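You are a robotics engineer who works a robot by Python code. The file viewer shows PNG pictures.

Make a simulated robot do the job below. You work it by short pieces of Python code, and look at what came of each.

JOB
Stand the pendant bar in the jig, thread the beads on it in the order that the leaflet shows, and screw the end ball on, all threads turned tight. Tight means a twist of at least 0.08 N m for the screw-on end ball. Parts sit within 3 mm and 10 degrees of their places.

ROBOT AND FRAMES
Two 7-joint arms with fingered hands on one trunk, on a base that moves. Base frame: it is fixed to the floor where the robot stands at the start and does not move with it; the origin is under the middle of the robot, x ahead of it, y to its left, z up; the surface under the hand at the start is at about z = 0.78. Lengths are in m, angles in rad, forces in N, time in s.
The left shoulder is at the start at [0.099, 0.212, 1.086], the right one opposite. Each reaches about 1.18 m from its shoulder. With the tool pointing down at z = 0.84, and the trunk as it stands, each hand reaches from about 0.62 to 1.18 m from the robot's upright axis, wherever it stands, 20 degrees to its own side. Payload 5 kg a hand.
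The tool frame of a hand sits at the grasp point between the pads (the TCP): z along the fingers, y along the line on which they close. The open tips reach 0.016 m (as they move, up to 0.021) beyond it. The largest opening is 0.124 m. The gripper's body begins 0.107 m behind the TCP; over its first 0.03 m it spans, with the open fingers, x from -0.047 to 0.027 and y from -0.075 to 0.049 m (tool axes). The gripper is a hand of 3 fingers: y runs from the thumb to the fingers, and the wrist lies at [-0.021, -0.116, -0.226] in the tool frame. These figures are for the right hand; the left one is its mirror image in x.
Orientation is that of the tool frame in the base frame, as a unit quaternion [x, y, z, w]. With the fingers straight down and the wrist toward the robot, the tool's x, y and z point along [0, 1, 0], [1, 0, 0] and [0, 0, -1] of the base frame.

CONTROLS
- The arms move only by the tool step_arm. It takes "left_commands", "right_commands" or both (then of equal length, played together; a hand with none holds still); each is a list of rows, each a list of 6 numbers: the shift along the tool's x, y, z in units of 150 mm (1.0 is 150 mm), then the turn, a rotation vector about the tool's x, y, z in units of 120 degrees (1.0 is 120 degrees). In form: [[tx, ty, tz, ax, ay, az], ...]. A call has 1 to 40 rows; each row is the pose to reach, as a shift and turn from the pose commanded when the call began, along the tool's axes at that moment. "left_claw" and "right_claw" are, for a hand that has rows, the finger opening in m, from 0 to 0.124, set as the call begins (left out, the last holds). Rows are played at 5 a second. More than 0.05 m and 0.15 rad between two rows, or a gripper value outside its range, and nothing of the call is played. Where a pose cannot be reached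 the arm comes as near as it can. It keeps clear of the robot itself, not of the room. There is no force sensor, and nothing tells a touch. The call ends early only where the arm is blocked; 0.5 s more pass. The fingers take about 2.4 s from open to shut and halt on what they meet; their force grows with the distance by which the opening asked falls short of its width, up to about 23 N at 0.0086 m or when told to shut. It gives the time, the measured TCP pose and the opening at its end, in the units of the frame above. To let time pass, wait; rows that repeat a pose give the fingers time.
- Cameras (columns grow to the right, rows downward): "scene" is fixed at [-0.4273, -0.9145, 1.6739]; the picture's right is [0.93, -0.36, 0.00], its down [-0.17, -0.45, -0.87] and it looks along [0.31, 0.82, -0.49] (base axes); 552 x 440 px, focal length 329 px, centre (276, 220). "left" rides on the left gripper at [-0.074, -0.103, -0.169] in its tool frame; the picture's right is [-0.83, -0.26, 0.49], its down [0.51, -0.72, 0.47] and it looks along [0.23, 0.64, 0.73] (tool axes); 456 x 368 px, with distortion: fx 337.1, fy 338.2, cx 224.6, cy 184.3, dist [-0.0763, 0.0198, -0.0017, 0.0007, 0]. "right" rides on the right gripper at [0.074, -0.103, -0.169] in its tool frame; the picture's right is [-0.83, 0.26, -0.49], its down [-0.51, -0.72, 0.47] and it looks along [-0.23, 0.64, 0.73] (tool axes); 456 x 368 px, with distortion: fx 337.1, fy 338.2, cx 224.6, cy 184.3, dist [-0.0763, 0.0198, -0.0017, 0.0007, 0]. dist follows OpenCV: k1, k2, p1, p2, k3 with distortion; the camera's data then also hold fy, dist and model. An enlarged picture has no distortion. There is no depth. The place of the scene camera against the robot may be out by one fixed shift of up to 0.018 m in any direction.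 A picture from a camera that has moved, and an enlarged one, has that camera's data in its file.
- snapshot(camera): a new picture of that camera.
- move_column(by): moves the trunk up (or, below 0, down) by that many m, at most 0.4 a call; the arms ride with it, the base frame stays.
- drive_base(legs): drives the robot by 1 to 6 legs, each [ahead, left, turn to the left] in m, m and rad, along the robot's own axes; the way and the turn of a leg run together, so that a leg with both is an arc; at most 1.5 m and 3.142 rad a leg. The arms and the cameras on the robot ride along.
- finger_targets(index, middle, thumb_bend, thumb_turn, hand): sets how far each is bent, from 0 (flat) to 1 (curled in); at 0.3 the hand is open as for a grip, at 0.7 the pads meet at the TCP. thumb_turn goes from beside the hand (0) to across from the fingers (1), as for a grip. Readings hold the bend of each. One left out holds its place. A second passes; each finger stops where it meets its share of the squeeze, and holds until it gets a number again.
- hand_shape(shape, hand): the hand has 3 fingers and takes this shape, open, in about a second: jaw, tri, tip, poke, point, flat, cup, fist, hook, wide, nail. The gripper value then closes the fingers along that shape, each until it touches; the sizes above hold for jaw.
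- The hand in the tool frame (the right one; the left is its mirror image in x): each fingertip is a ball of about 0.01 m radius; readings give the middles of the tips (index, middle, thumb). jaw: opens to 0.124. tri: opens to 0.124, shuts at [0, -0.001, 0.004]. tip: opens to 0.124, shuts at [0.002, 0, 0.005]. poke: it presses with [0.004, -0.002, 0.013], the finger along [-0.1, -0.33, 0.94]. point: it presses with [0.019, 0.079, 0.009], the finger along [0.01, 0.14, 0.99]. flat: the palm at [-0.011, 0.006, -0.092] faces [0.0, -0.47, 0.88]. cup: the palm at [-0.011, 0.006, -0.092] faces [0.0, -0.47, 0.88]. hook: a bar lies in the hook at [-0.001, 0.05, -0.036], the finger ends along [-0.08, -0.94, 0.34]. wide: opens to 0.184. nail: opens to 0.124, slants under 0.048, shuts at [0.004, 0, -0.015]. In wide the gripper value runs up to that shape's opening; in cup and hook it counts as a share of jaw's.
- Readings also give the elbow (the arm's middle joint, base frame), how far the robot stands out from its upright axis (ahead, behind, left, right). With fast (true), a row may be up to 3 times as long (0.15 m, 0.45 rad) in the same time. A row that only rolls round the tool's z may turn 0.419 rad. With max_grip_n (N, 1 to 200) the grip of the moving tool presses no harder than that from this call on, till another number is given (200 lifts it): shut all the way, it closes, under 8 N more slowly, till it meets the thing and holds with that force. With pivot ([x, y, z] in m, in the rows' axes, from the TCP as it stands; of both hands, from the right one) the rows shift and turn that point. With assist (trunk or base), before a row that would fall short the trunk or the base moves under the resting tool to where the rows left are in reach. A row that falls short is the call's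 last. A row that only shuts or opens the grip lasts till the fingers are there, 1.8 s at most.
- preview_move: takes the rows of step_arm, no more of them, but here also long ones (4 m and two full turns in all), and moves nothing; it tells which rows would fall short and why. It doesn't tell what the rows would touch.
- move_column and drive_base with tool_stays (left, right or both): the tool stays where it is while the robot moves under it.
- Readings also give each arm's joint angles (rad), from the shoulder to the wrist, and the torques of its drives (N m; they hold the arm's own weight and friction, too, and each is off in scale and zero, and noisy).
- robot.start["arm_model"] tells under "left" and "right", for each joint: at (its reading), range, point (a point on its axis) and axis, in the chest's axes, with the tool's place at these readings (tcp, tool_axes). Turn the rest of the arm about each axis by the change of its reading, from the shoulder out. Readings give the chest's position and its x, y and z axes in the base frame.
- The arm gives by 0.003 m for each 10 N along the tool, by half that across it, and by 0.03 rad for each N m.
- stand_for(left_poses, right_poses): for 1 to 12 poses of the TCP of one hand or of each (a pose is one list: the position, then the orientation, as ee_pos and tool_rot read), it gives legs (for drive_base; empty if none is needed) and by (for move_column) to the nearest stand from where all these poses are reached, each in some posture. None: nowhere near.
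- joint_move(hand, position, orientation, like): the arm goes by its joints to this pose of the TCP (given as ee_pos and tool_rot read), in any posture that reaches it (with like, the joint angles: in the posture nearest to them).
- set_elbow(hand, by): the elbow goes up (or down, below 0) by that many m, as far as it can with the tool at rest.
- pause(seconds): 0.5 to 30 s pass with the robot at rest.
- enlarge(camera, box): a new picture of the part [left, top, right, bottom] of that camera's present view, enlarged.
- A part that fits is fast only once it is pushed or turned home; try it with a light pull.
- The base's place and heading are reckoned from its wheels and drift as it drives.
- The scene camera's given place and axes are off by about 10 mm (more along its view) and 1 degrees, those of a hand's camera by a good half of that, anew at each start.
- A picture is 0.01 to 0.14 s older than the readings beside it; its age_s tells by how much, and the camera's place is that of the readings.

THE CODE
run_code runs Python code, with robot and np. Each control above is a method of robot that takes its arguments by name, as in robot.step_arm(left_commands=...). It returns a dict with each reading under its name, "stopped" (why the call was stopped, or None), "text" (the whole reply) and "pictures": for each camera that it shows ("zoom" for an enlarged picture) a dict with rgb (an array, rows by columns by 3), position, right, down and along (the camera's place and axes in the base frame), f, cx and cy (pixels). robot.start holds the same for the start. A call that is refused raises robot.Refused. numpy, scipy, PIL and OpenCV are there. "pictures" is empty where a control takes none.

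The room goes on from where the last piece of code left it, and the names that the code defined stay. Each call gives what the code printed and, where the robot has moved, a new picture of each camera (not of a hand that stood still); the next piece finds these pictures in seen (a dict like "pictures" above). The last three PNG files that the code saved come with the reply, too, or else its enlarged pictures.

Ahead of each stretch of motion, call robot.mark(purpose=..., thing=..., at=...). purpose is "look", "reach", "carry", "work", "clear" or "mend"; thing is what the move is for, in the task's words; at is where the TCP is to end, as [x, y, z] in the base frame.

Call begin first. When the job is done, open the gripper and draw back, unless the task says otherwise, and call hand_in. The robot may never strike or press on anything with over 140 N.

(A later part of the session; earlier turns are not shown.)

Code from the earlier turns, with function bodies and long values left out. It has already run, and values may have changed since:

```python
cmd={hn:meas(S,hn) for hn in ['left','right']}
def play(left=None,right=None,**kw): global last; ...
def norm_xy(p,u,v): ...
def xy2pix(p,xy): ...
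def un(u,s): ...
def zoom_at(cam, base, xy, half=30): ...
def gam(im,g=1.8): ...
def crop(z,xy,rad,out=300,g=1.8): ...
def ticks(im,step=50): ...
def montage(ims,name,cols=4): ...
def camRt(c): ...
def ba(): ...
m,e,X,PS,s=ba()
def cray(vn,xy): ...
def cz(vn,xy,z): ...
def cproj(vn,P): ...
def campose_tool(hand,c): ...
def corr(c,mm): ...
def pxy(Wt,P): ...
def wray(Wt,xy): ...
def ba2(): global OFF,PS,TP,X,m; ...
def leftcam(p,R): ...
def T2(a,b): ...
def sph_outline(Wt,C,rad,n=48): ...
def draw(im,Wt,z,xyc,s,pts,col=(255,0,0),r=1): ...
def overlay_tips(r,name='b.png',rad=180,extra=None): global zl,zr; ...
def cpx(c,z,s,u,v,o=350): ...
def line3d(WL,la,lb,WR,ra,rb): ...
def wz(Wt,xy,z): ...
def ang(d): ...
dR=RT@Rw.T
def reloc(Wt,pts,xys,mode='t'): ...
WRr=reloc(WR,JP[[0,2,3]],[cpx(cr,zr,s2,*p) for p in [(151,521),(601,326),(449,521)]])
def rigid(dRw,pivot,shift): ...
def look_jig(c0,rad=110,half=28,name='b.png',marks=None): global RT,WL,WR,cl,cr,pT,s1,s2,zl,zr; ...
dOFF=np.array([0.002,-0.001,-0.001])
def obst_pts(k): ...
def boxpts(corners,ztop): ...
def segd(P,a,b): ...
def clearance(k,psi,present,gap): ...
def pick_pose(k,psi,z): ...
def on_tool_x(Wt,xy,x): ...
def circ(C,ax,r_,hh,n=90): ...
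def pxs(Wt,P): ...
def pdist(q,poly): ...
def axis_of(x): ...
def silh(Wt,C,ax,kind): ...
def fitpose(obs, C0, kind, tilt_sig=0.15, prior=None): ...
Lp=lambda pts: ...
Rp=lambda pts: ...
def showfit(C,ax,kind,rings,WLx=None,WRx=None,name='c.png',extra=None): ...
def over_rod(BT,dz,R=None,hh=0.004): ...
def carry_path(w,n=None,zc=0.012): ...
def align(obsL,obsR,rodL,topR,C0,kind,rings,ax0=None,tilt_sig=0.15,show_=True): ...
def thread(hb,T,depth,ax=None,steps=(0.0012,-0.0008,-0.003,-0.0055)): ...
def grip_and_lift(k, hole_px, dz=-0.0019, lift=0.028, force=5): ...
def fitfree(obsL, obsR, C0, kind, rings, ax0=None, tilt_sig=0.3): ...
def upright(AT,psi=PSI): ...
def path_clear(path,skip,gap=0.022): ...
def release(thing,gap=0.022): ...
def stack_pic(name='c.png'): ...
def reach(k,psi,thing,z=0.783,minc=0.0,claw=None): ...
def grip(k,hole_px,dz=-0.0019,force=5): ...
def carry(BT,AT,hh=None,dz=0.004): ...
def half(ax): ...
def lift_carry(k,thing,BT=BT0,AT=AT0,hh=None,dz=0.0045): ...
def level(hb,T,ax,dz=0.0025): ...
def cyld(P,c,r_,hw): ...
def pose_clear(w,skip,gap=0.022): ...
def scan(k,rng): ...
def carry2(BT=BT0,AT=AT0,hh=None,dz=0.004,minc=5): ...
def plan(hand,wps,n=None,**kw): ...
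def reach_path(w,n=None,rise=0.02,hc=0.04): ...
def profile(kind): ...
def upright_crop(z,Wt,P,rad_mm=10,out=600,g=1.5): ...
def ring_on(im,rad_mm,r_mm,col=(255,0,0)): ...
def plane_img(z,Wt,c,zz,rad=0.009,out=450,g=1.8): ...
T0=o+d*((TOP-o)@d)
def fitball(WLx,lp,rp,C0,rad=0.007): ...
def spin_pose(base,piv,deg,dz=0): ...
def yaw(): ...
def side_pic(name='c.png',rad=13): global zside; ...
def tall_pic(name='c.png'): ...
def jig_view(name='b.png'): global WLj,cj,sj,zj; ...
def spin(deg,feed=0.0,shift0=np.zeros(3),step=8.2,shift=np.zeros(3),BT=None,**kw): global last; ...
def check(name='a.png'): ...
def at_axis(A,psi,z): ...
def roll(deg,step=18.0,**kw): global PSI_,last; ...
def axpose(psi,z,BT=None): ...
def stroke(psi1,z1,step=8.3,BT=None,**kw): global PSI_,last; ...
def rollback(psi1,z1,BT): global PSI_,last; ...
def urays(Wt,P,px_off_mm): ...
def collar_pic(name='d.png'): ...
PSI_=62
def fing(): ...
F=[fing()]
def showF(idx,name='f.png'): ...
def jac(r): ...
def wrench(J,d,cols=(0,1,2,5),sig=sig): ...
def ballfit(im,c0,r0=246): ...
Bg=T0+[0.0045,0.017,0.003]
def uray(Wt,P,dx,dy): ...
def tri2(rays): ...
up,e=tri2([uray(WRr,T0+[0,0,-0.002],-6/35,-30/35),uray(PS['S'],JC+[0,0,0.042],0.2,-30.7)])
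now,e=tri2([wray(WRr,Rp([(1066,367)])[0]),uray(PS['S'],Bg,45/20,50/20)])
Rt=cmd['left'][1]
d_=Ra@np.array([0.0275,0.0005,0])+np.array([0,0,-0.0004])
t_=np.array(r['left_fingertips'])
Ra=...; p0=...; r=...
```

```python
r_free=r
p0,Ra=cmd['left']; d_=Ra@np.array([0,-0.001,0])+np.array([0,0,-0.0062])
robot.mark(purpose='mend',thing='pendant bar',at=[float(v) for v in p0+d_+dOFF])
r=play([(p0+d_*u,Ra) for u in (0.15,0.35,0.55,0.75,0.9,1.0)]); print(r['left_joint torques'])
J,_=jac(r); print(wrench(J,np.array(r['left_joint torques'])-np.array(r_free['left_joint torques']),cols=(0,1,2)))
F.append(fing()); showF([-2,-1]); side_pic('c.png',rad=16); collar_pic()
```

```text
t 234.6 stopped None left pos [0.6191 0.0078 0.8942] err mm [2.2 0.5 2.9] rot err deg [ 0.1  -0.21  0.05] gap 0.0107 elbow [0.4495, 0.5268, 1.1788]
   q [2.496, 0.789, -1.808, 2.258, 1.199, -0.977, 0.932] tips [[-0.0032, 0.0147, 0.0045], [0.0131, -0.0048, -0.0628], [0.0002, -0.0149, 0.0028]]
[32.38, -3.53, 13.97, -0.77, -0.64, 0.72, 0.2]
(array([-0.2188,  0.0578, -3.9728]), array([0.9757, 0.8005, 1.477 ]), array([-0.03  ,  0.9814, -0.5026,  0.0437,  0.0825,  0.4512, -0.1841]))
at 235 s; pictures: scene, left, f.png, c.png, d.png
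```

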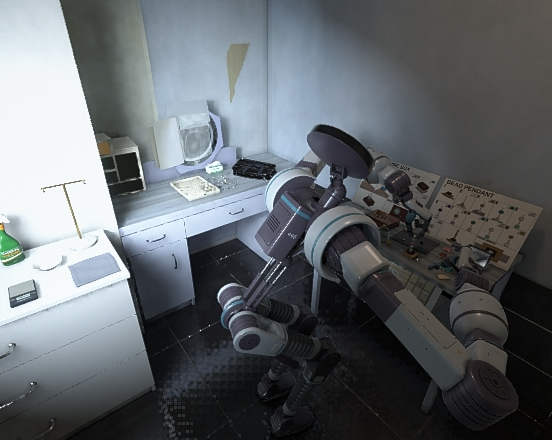

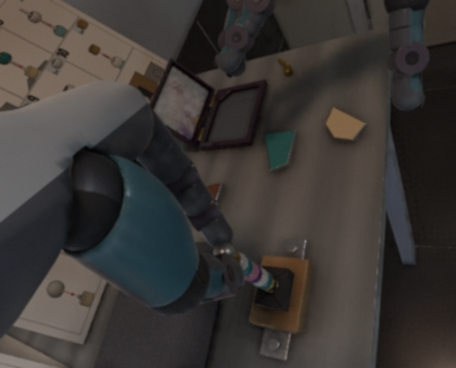

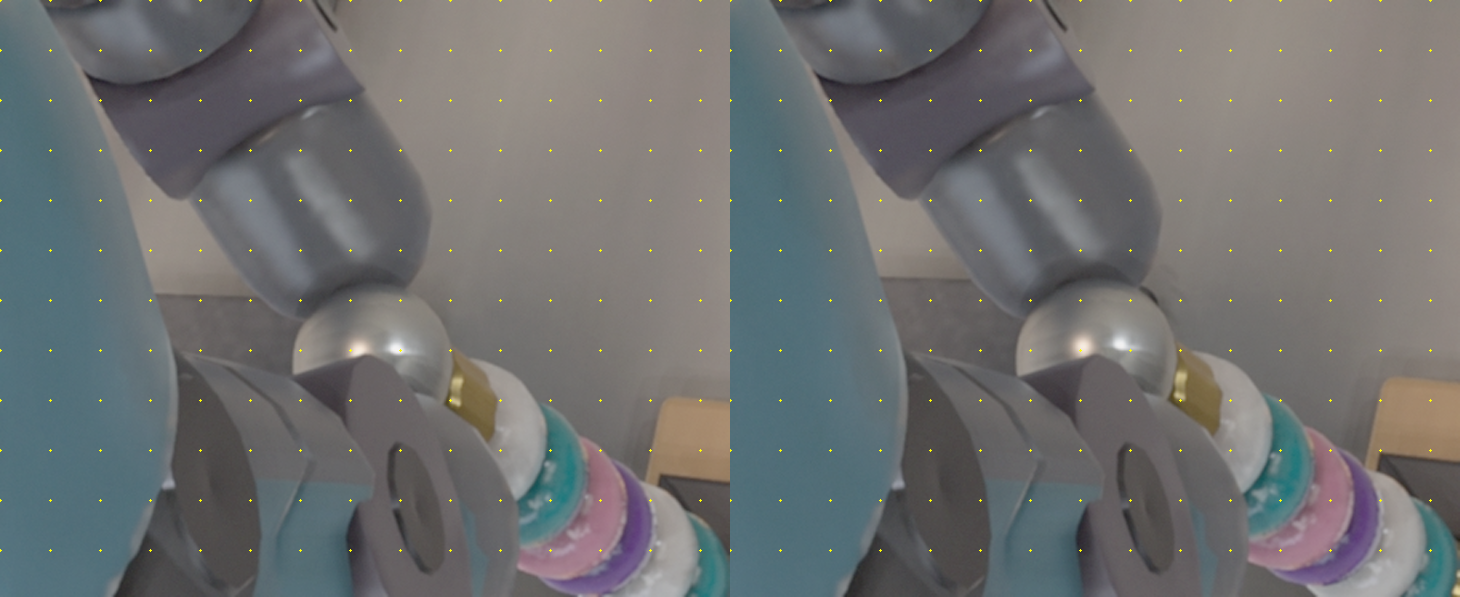

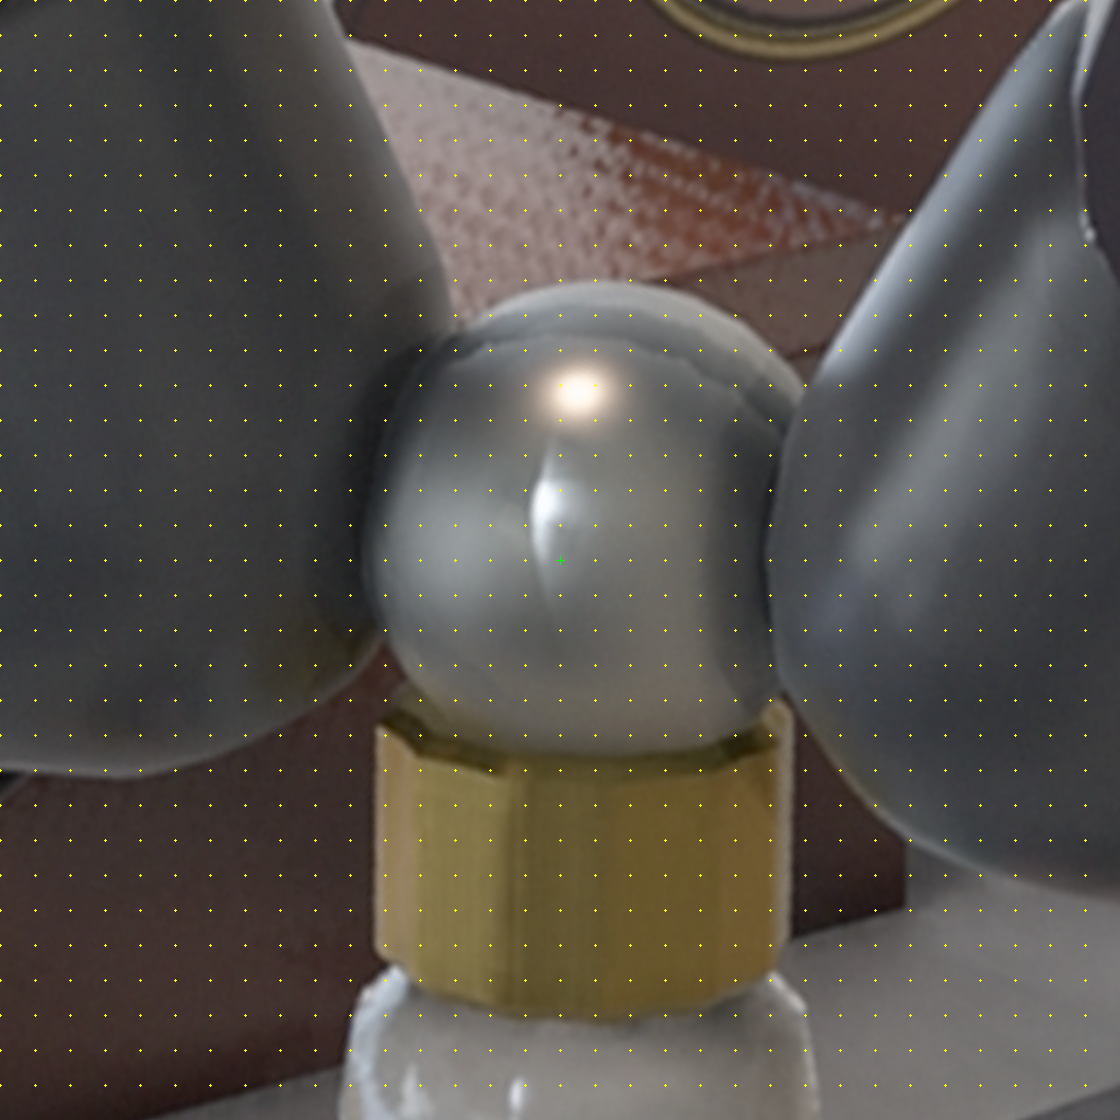

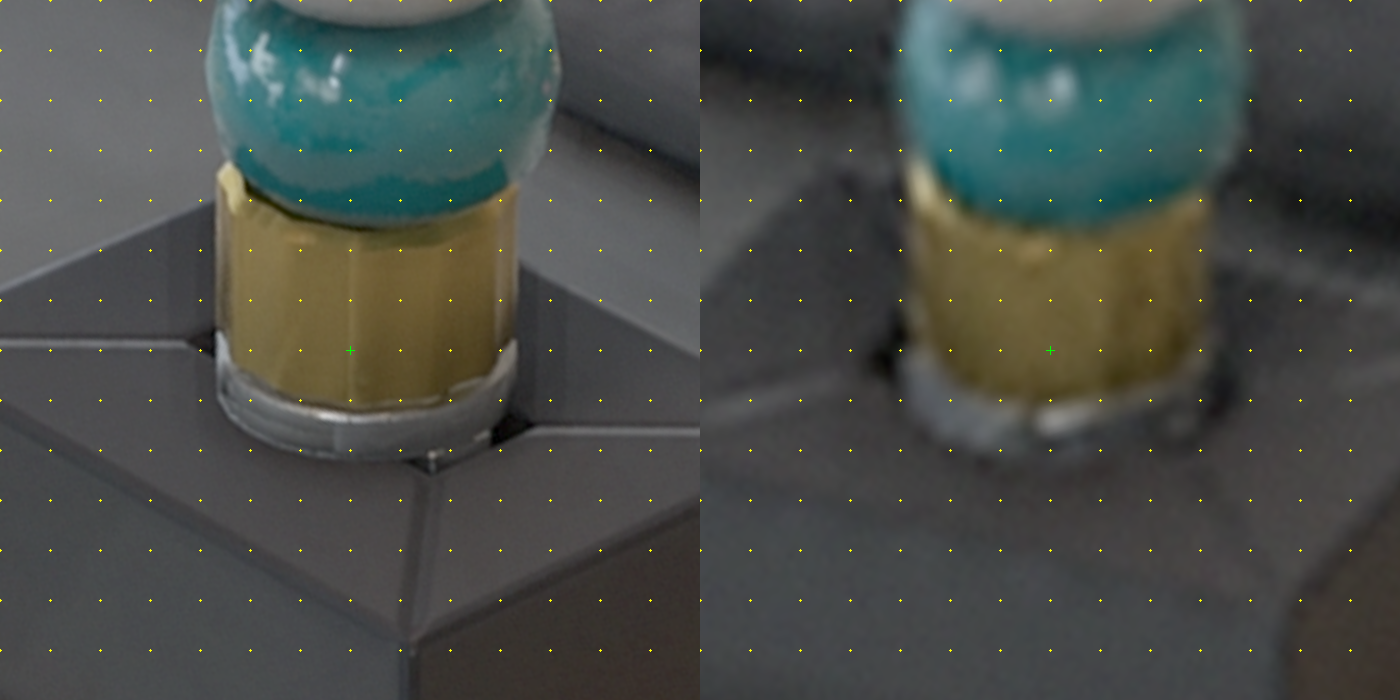

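```python
robot.mark(purpose='work',thing='screw-on end ball',at=[float(v) for v in cmd['left'][0]+dOFF])
r=play([cmd['left']],max_grip_n=9); print(r['left_joint torques'],r['left_bend'])
F.append(fing()); showF([-2,-1]); side_pic('c.png',rad=16)
```

```text
t 235.3 stopped None left pos [0.6189 0.0078 0.8943] err mm [2.  0.5 3. ] rot err deg [ 0.1  -0.21  0.05] gap 0.0087 elbow [0.4495, 0.5268, 1.1788]
   q [2.496, 0.789, -1.806, 2.258, 1.199, -0.977, 0.932] tips [[-0.0033, 0.0141, 0.0051], [0.0135, -0.0039, -0.0678], [0.0002, -0.0141, 0.0037]]
[32.23, -4.5, 14.08, -1.14, -0.58, 0.69, 0.18] [0.66, 0.99, 0.68, 1.0]
at 235 s; pictures: scene, f.png, c.png
```

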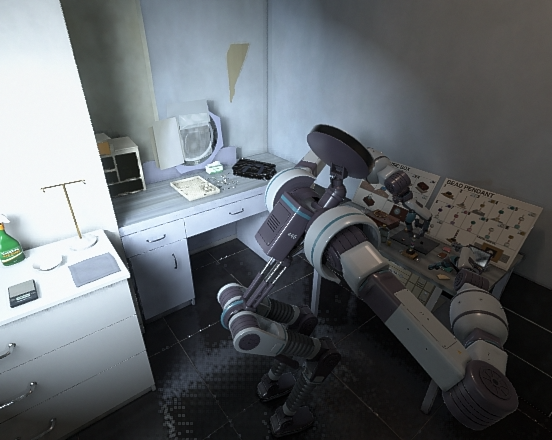

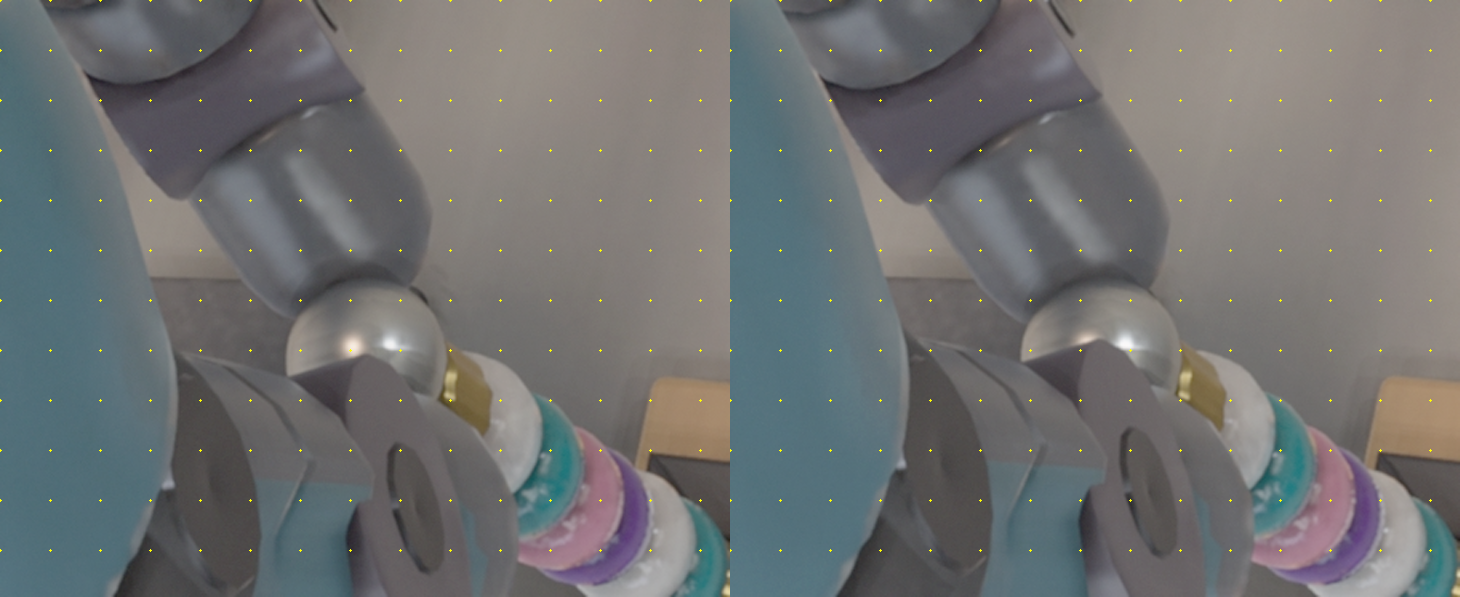

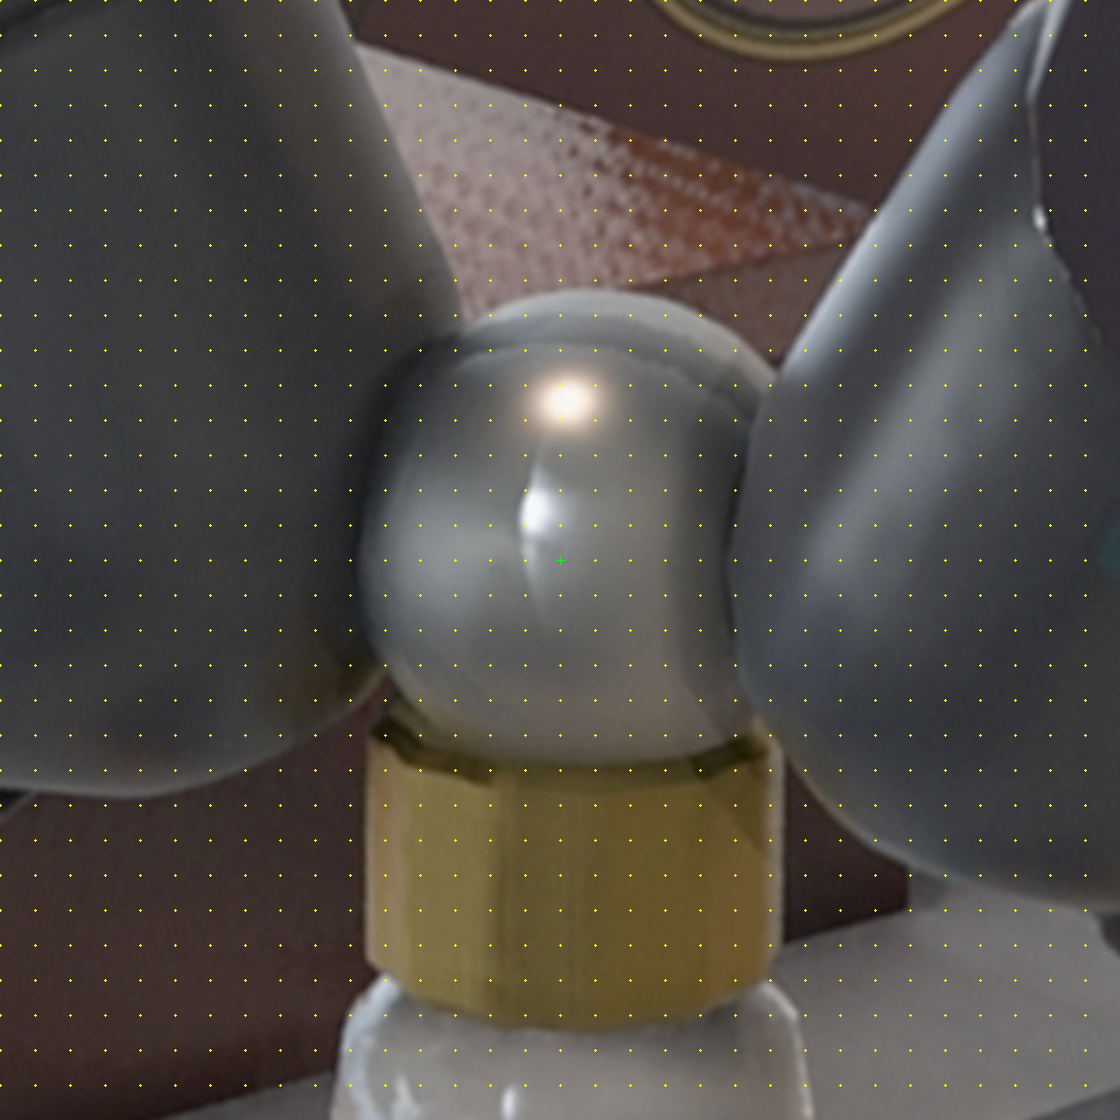

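```python
r=play([cmd['left']],max_grip_n=15); print(r['left_joint torques'],r['left_bend']); r_g=r
F.append(fing()); t_=np.array(r['left_fingertips'])
BT5=np.array([-0.002,-0.001,0.006])
if t_[0,1]-t_[2,1]>0.026:
    r=spin(-12,BT=BT5,step=6); PSI_-=12
    J,_=jac(r); print(wrench(J,np.array(r['left_joint torques'])-np.array(r_g['left_joint torques'])))
F.append(fing()); showF([-2,-1]); side_pic('c.png',rad=16); collar_pic()
```

```text
t 235.8 stopped None left pos [0.619  0.0077 0.8941] err mm [2.1 0.4 2.8] rot err deg [ 0.1  -0.21  0.05] gap 0.0088 elbow [0.4495, 0.5268, 1.1788]
   q [2.496, 0.789, -1.806, 2.258, 1.197, -0.977, 0.932] tips [[-0.0033, 0.0141, 0.0051], [0.0127, -0.0033, -0.0705], [0.0001, -0.014, 0.0033]]
[32.25, -4.48, 13.87, -0.47, -0.48, 0.69, 0.11] [0.67, 1.0, 0.68, 1.0]
t 237.1 stopped None left pos [0.6183 0.0042 0.8949] err mm [ 1.3 -2.7  3.6] rot err deg [-0.1  -0.4   0.07] gap 0.0086 elbow [0.4425, 0.5312, 1.177]
   q [2.484, 0.805, -1.813, 2.217, 1.332, -0.867, 0.632] tips [[-0.0041, 0.0091, 0.0041], [0.0127, -0.0033, -0.0705], [0.0014, -0.0096, 0.0021]]
   torques [27.53, -5.41, 9.2, -0.39, -0.06, -0.36, 0.05] yaw -52.0
(array([-0.1164,  0.0431, -9.4275,  0.0966]), array([0.9271, 0.8463, 1.4328, 0.1024]), array([ 0.1867, -0.6702,  0.2232, -0.8024,  0.401 , -0.2082, -0.0931]))
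at 237 s; pictures: scene, left, f.png, c.png, d.png
```

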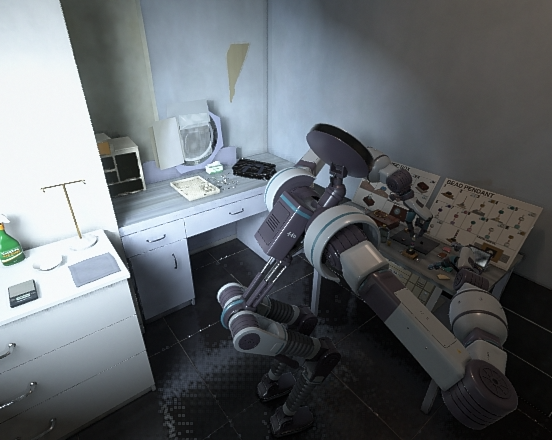

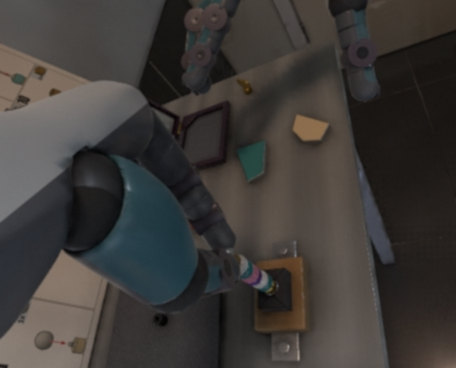

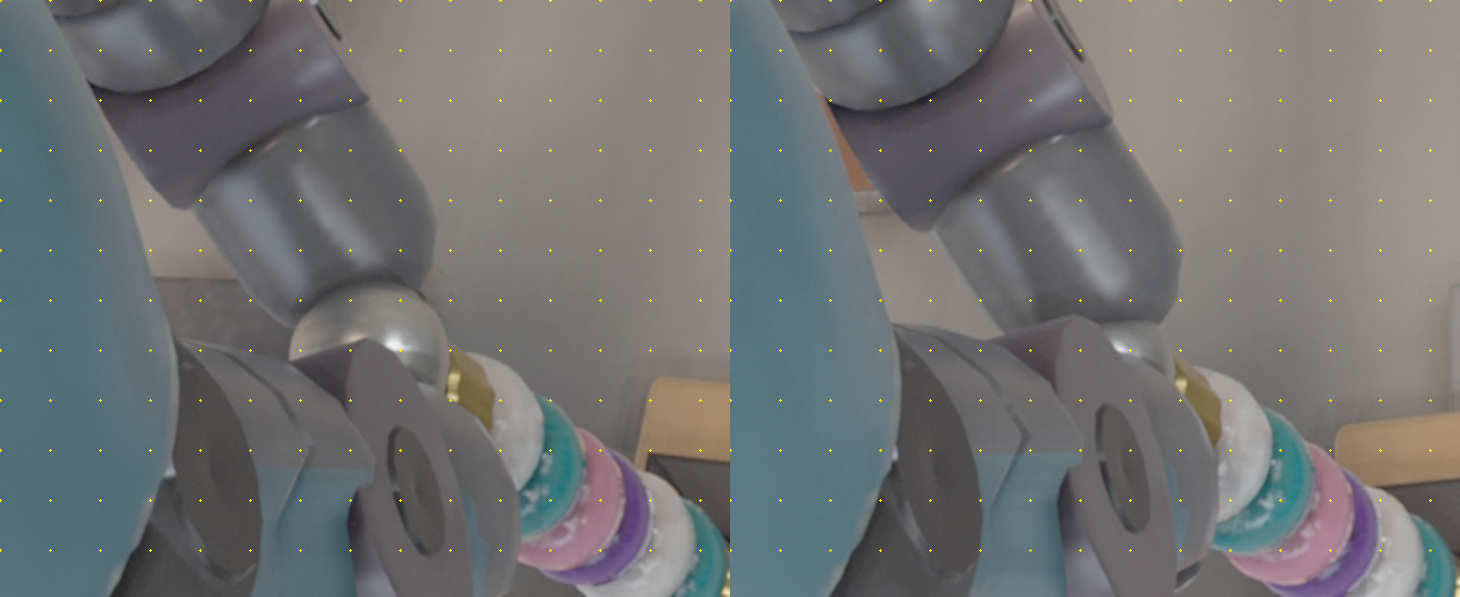

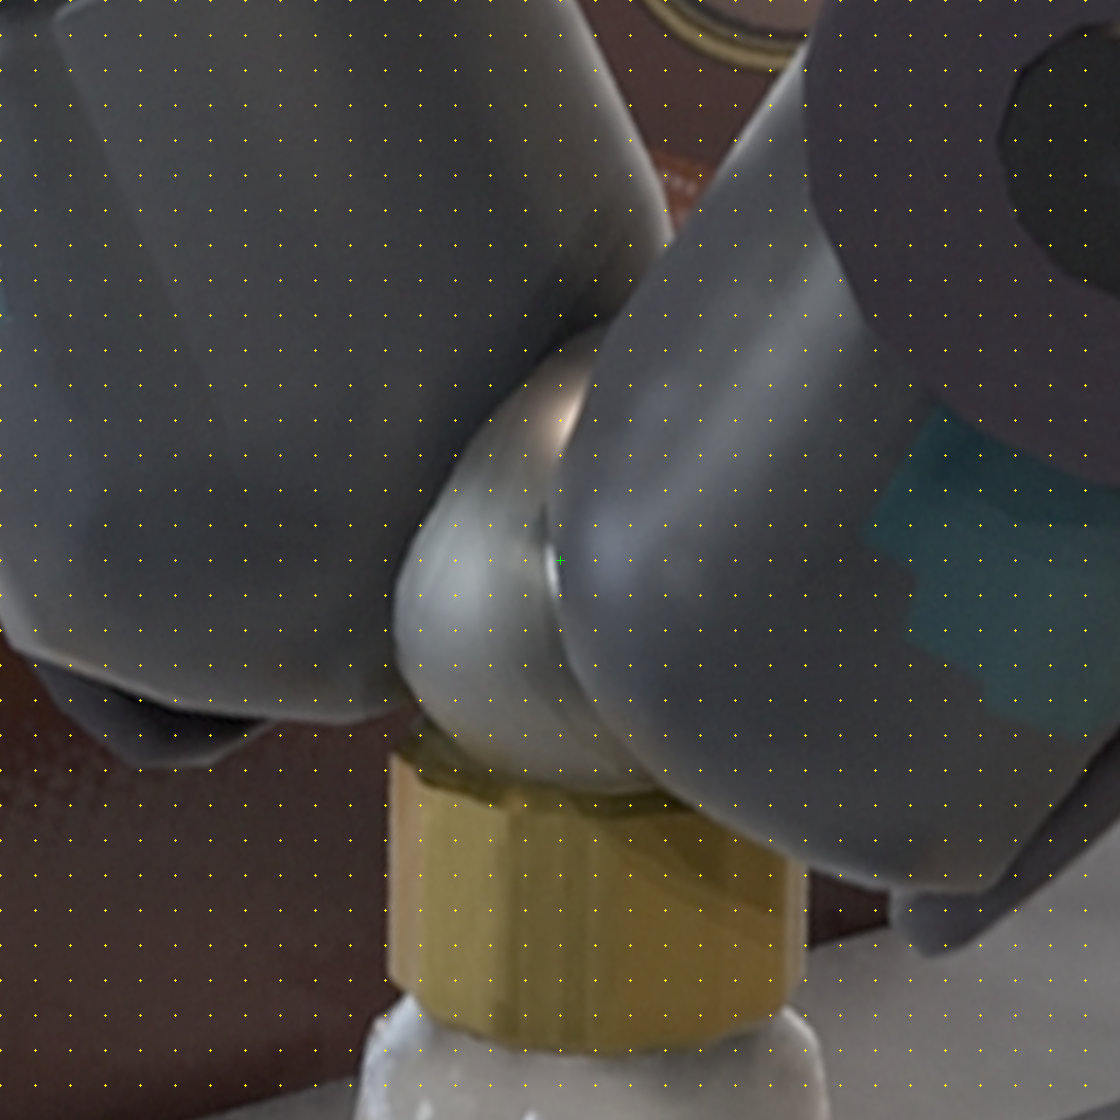

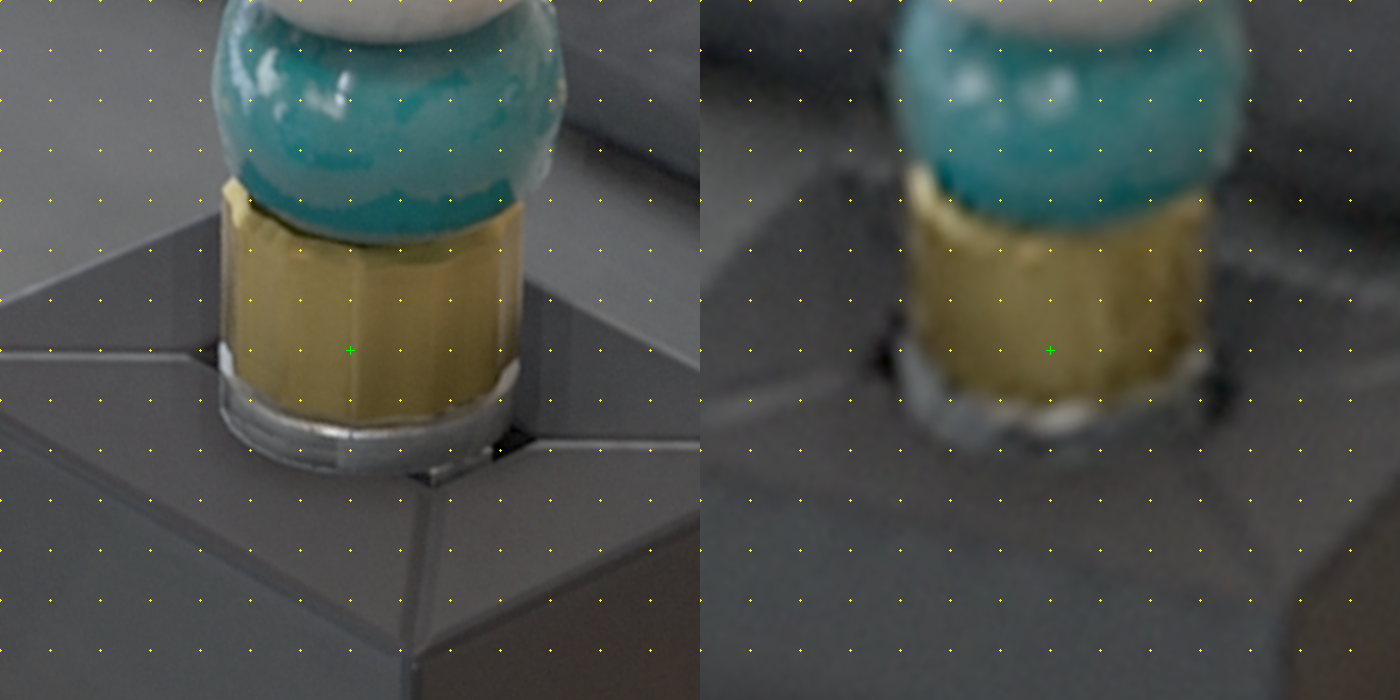

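```python
pose=axpose(PSI_,0.8946,np.array([-0.002,-0.001,0.0055])); print(PSI_,pose[0],cmd['left'][0])
robot.mark(purpose='mend',thing='screw-on end ball',at=[float(v) for v in pose[0]+dOFF])
r=play([cmd['left']],left_claw=0.027,max_grip_n=4)
r=play([pose])
imG=side_pic('c.png').copy()
look_jig(T0,rad=200,half=36,marks=[cmd['left'][0]+dOFF+dR@cmd['left'][1]@np.array(t) for t in r['left_fingertips']+[[-0.002,-0.001,0.0055]]])
```

```text
-52 [0.6176 0.0071 0.8946] [0.617  0.0069 0.8913]
t 238.6 stopped None left pos [0.6184 0.0054 0.8904] err mm [ 1.4 -1.5 -0.9] rot err deg [ 0.11 -0.33  0.17] gap 0.0274 elbow [0.4458, 0.5341, 1.1768]
   q [2.48, 0.805, -1.817, 2.217, 1.326, -0.866, 0.634] tips [[-0.0016, 0.0235, 0.0049], [0.0127, -0.004, -0.0577], [0.0003, -0.024, 0.0032]]
t 239.0 stopped None left pos [0.619  0.0074 0.8937] err mm [ 1.4  0.3 -0.9] rot err deg [ 0.11 -0.33  0.17] gap 0.027 elbow [0.4443, 0.5331, 1.1757]
   q [2.485, 0.806, -1.813, 2.217, 1.335, -0.869, 0.63] tips [[-0.0016, 0.0235, 0.0049], [0.0129, -0.004, -0.0581], [0.0003, -0.024, 0.0032]]
at 239 s; pictures: scene, left, c.png, b.png
```

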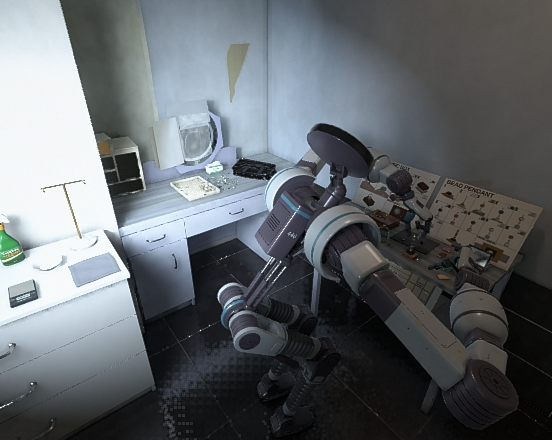

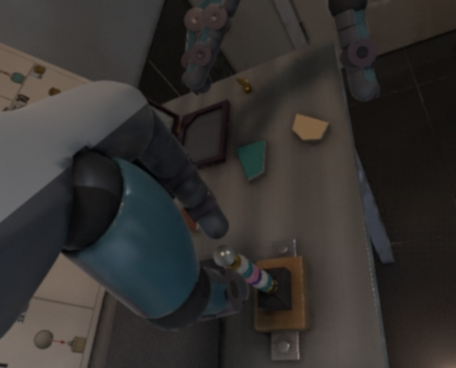

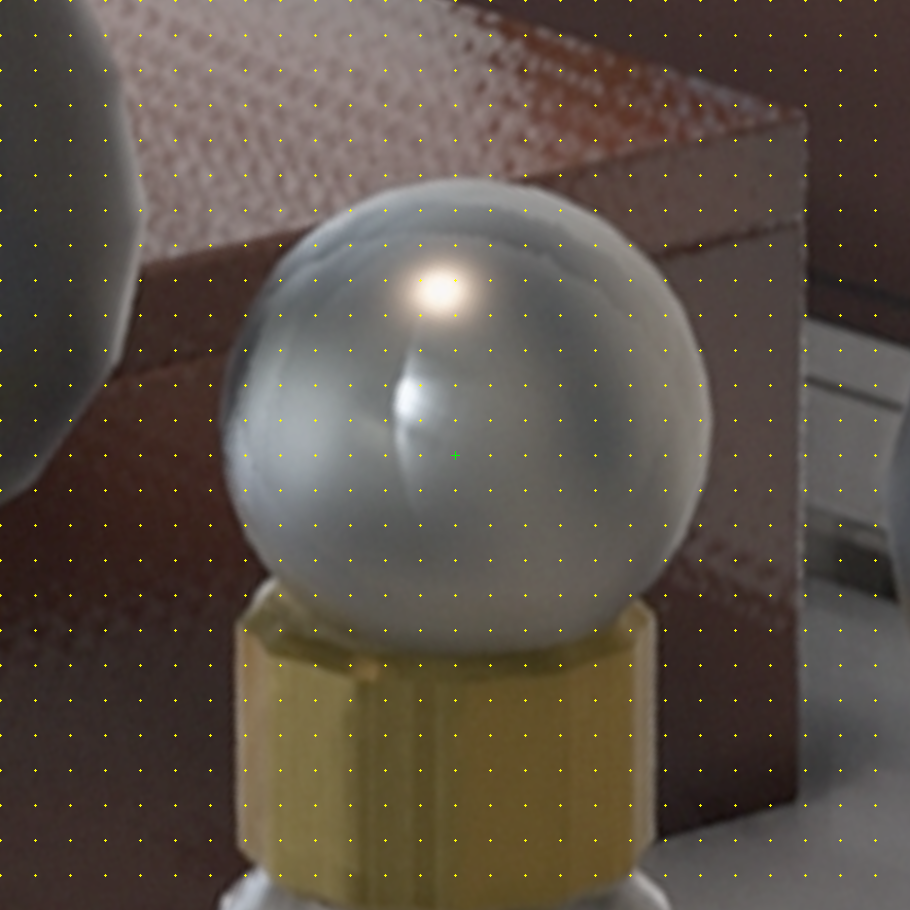

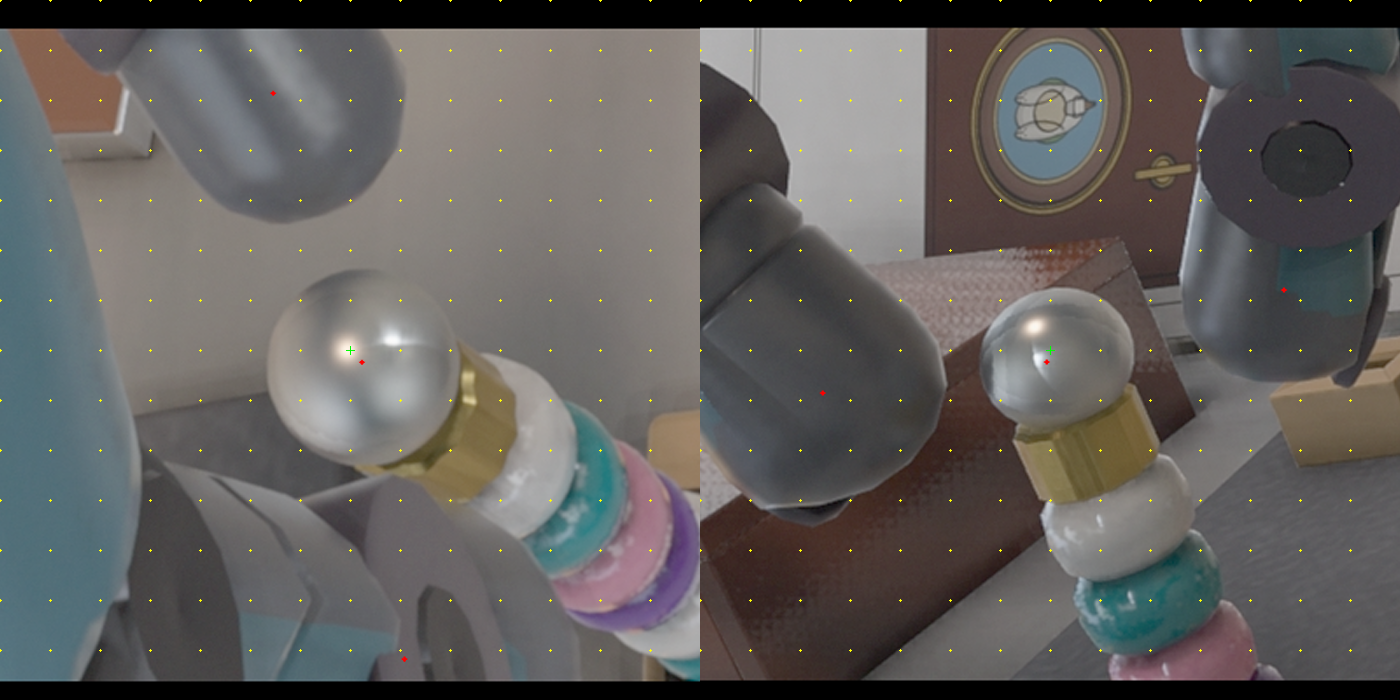

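```python
robot.mark(purpose='work',thing='screw-on end ball',at=[float(v) for v in cmd['left'][0]+dOFF])
r=play([cmd['left']],left_claw=0.0,max_grip_n=4); F.append(fing())
p0,Ra=cmd['left']
def okgrip(r):
    t_=np.array(r['left_fingertips']); return t_[0,1]-t_[2,1]>0.026
if okgrip(r):
    r=play([(p0+[0,0,-0.0008],Ra),(p0+[0,0,-0.0016],Ra)],max_grip_n=11); r_g=r; print(r['left_joint torques']); F.append(fing())
    collar_pic('e.png')
    if okgrip(r):
        BT5=np.array([-0.002,-0.001,0.0055])
        r=spin(-15,BT=BT5,step=6); PSI_-=15; F.append(fing())
showF([-2,-1]); collar_pic()
```

```text
t 240.3 stopped None left pos [0.6192 0.0074 0.8935] err mm [ 1.6  0.3 -1.1] rot err deg [ 0.11 -0.33  0.17] gap 0.0109 elbow [0.4443, 0.5331, 1.1757]
   q [2.484, 0.806, -1.813, 2.217, 1.333, -0.869, 0.63] tips [[-0.0034, 0.0126, 0.0041], [0.0122, -0.0042, -0.0609], [0.0004, -0.0167, 0.0029]]
t 241.1 stopped None left pos [0.6192 0.0074 0.8933] err mm [1.6 0.3 0.3] rot err deg [ 0.   -0.36  0.17] gap 0.0073 elbow [0.4426, 0.5302, 1.1768]
   q [2.484, 0.806, -1.812, 2.217, 1.332, -0.869, 0.63] tips [[-0.0032, 0.0123, 0.0052], [0.0119, -0.0046, -0.0692], [0.0001, -0.016, 0.0032]]
[33.73, -4.96, 14.3, -0.63, -0.32, 0.71, 0.24]
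t 242.6 stopped None left pos [0.6192 0.0057 0.8934] err mm [ 1.6 -0.8  0.4] rot err deg [-0.04 -0.36  0.18] gap 0.007 elbow [0.4429, 0.5355, 1.1708]
   q [2.447, 0.813, -1.792, 2.147, 1.571, -0.806, 0.194] tips [[-0.0032, 0.0123, 0.0052], [0.0122, -0.0017, -0.0708], [-0.0005, -0.0165, 0.0023]]
   torques [32.71, -3.11, 15.13, -0.89, -0.07, 0.8, -0.03] yaw -67.0
at 243 s; pictures: scene, left, e.png, f.png, d.png
```

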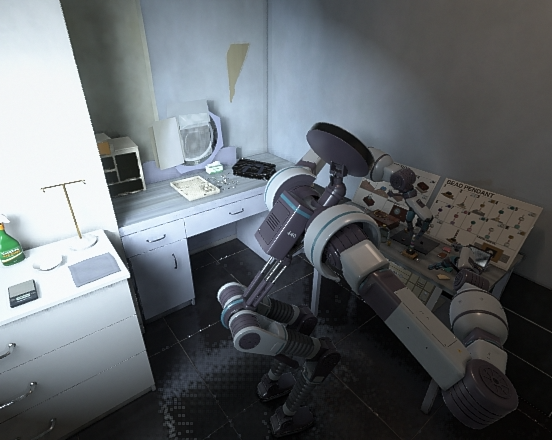

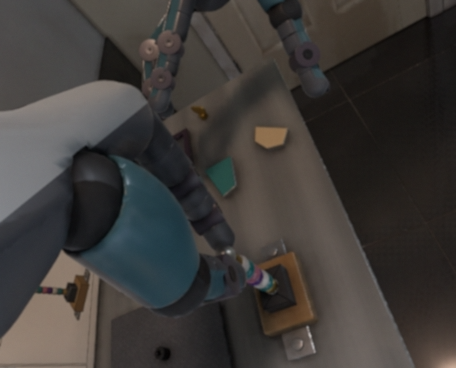

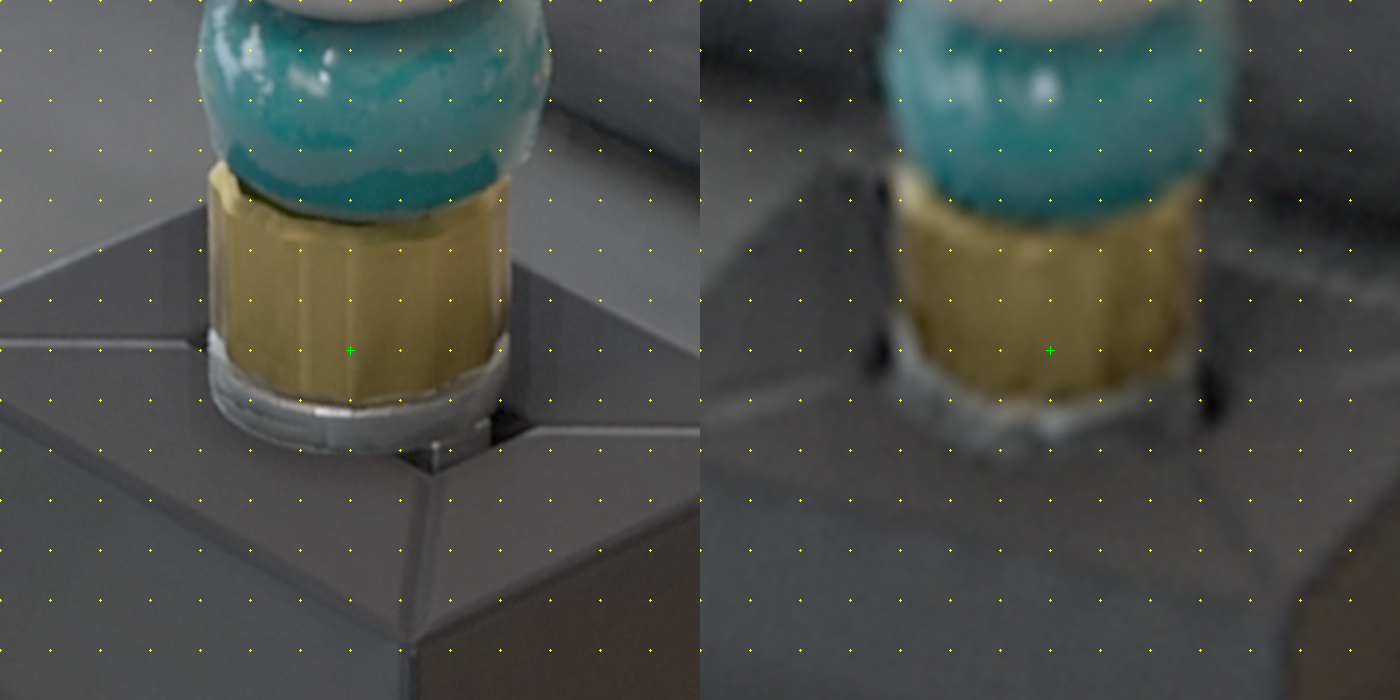

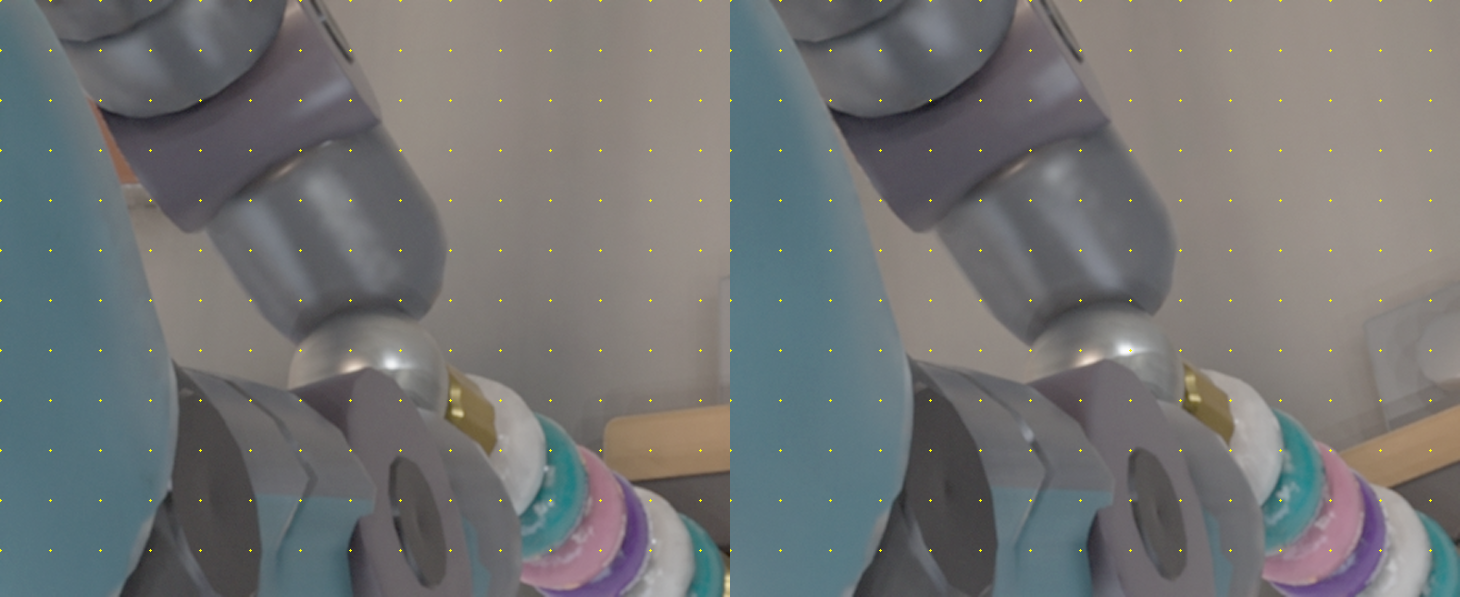

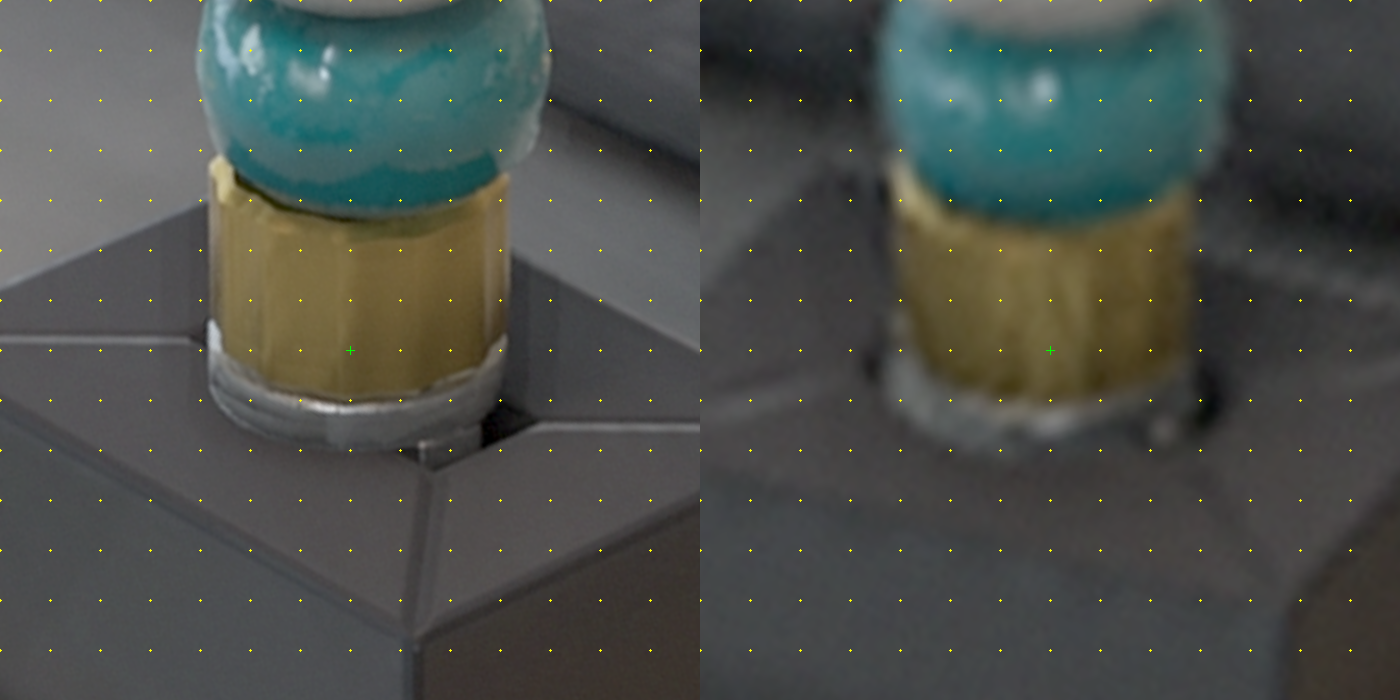

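```python
r=spin(-10,BT=BT5,step=6); PSI_-=10; F.append(fing())
TL=[r['left_joint torques']]; r_l=r
collar_pic()
if okgrip(r):
    for i in range(4):
        q=robot.pause(seconds=0.5); TL.append(q['left_joint torques'])
    print(q['left_fingertips'],q['left_ee_pos'])
F.append(fing()); showF([-4,-3,-2,-1]); print(np.array(TL)); collar_pic('e.png')
```

```text
t 243.6 stopped None left pos [0.6187 0.0056 0.8936] err mm [ 1.1 -0.5  0.6] rot err deg [-0.09 -0.24  0.1 ] gap 0.007 elbow [0.4483, 0.5333, 1.1555]
   q [2.403, 0.81, -1.745, 2.096, 1.733, -0.831, -0.098] tips [[-0.0032, 0.0123, 0.0052], [0.0122, -0.0017, -0.0708], [-0.0005, -0.0165, 0.0023]]
   torques [34.3, -4.24, 16.25, -0.38, 0.13, 0.75, 0.17] yaw -77.0
[[-0.0032, 0.0123, 0.0052], [0.0122, -0.0017, -0.0708], [-0.0005, -0.0165, 0.0023]] [0.6187, 0.0055, 0.8936]
[[34.3  -4.24 16.25 -0.38  0.13  0.75  0.17]
 [34.04 -4.32 15.56 -0.01  0.22  0.9   0.17]
 [34.33 -4.31 14.8  -0.82  0.11  0.86  0.19]
 [34.05 -4.2  15.13  0.31  0.13  0.84  0.18]
 [34.47 -3.68 15.63 -0.77  0.12  0.88  0.16]]
at 246 s; pictures: scene, left, d.png, f.png, e.png
```

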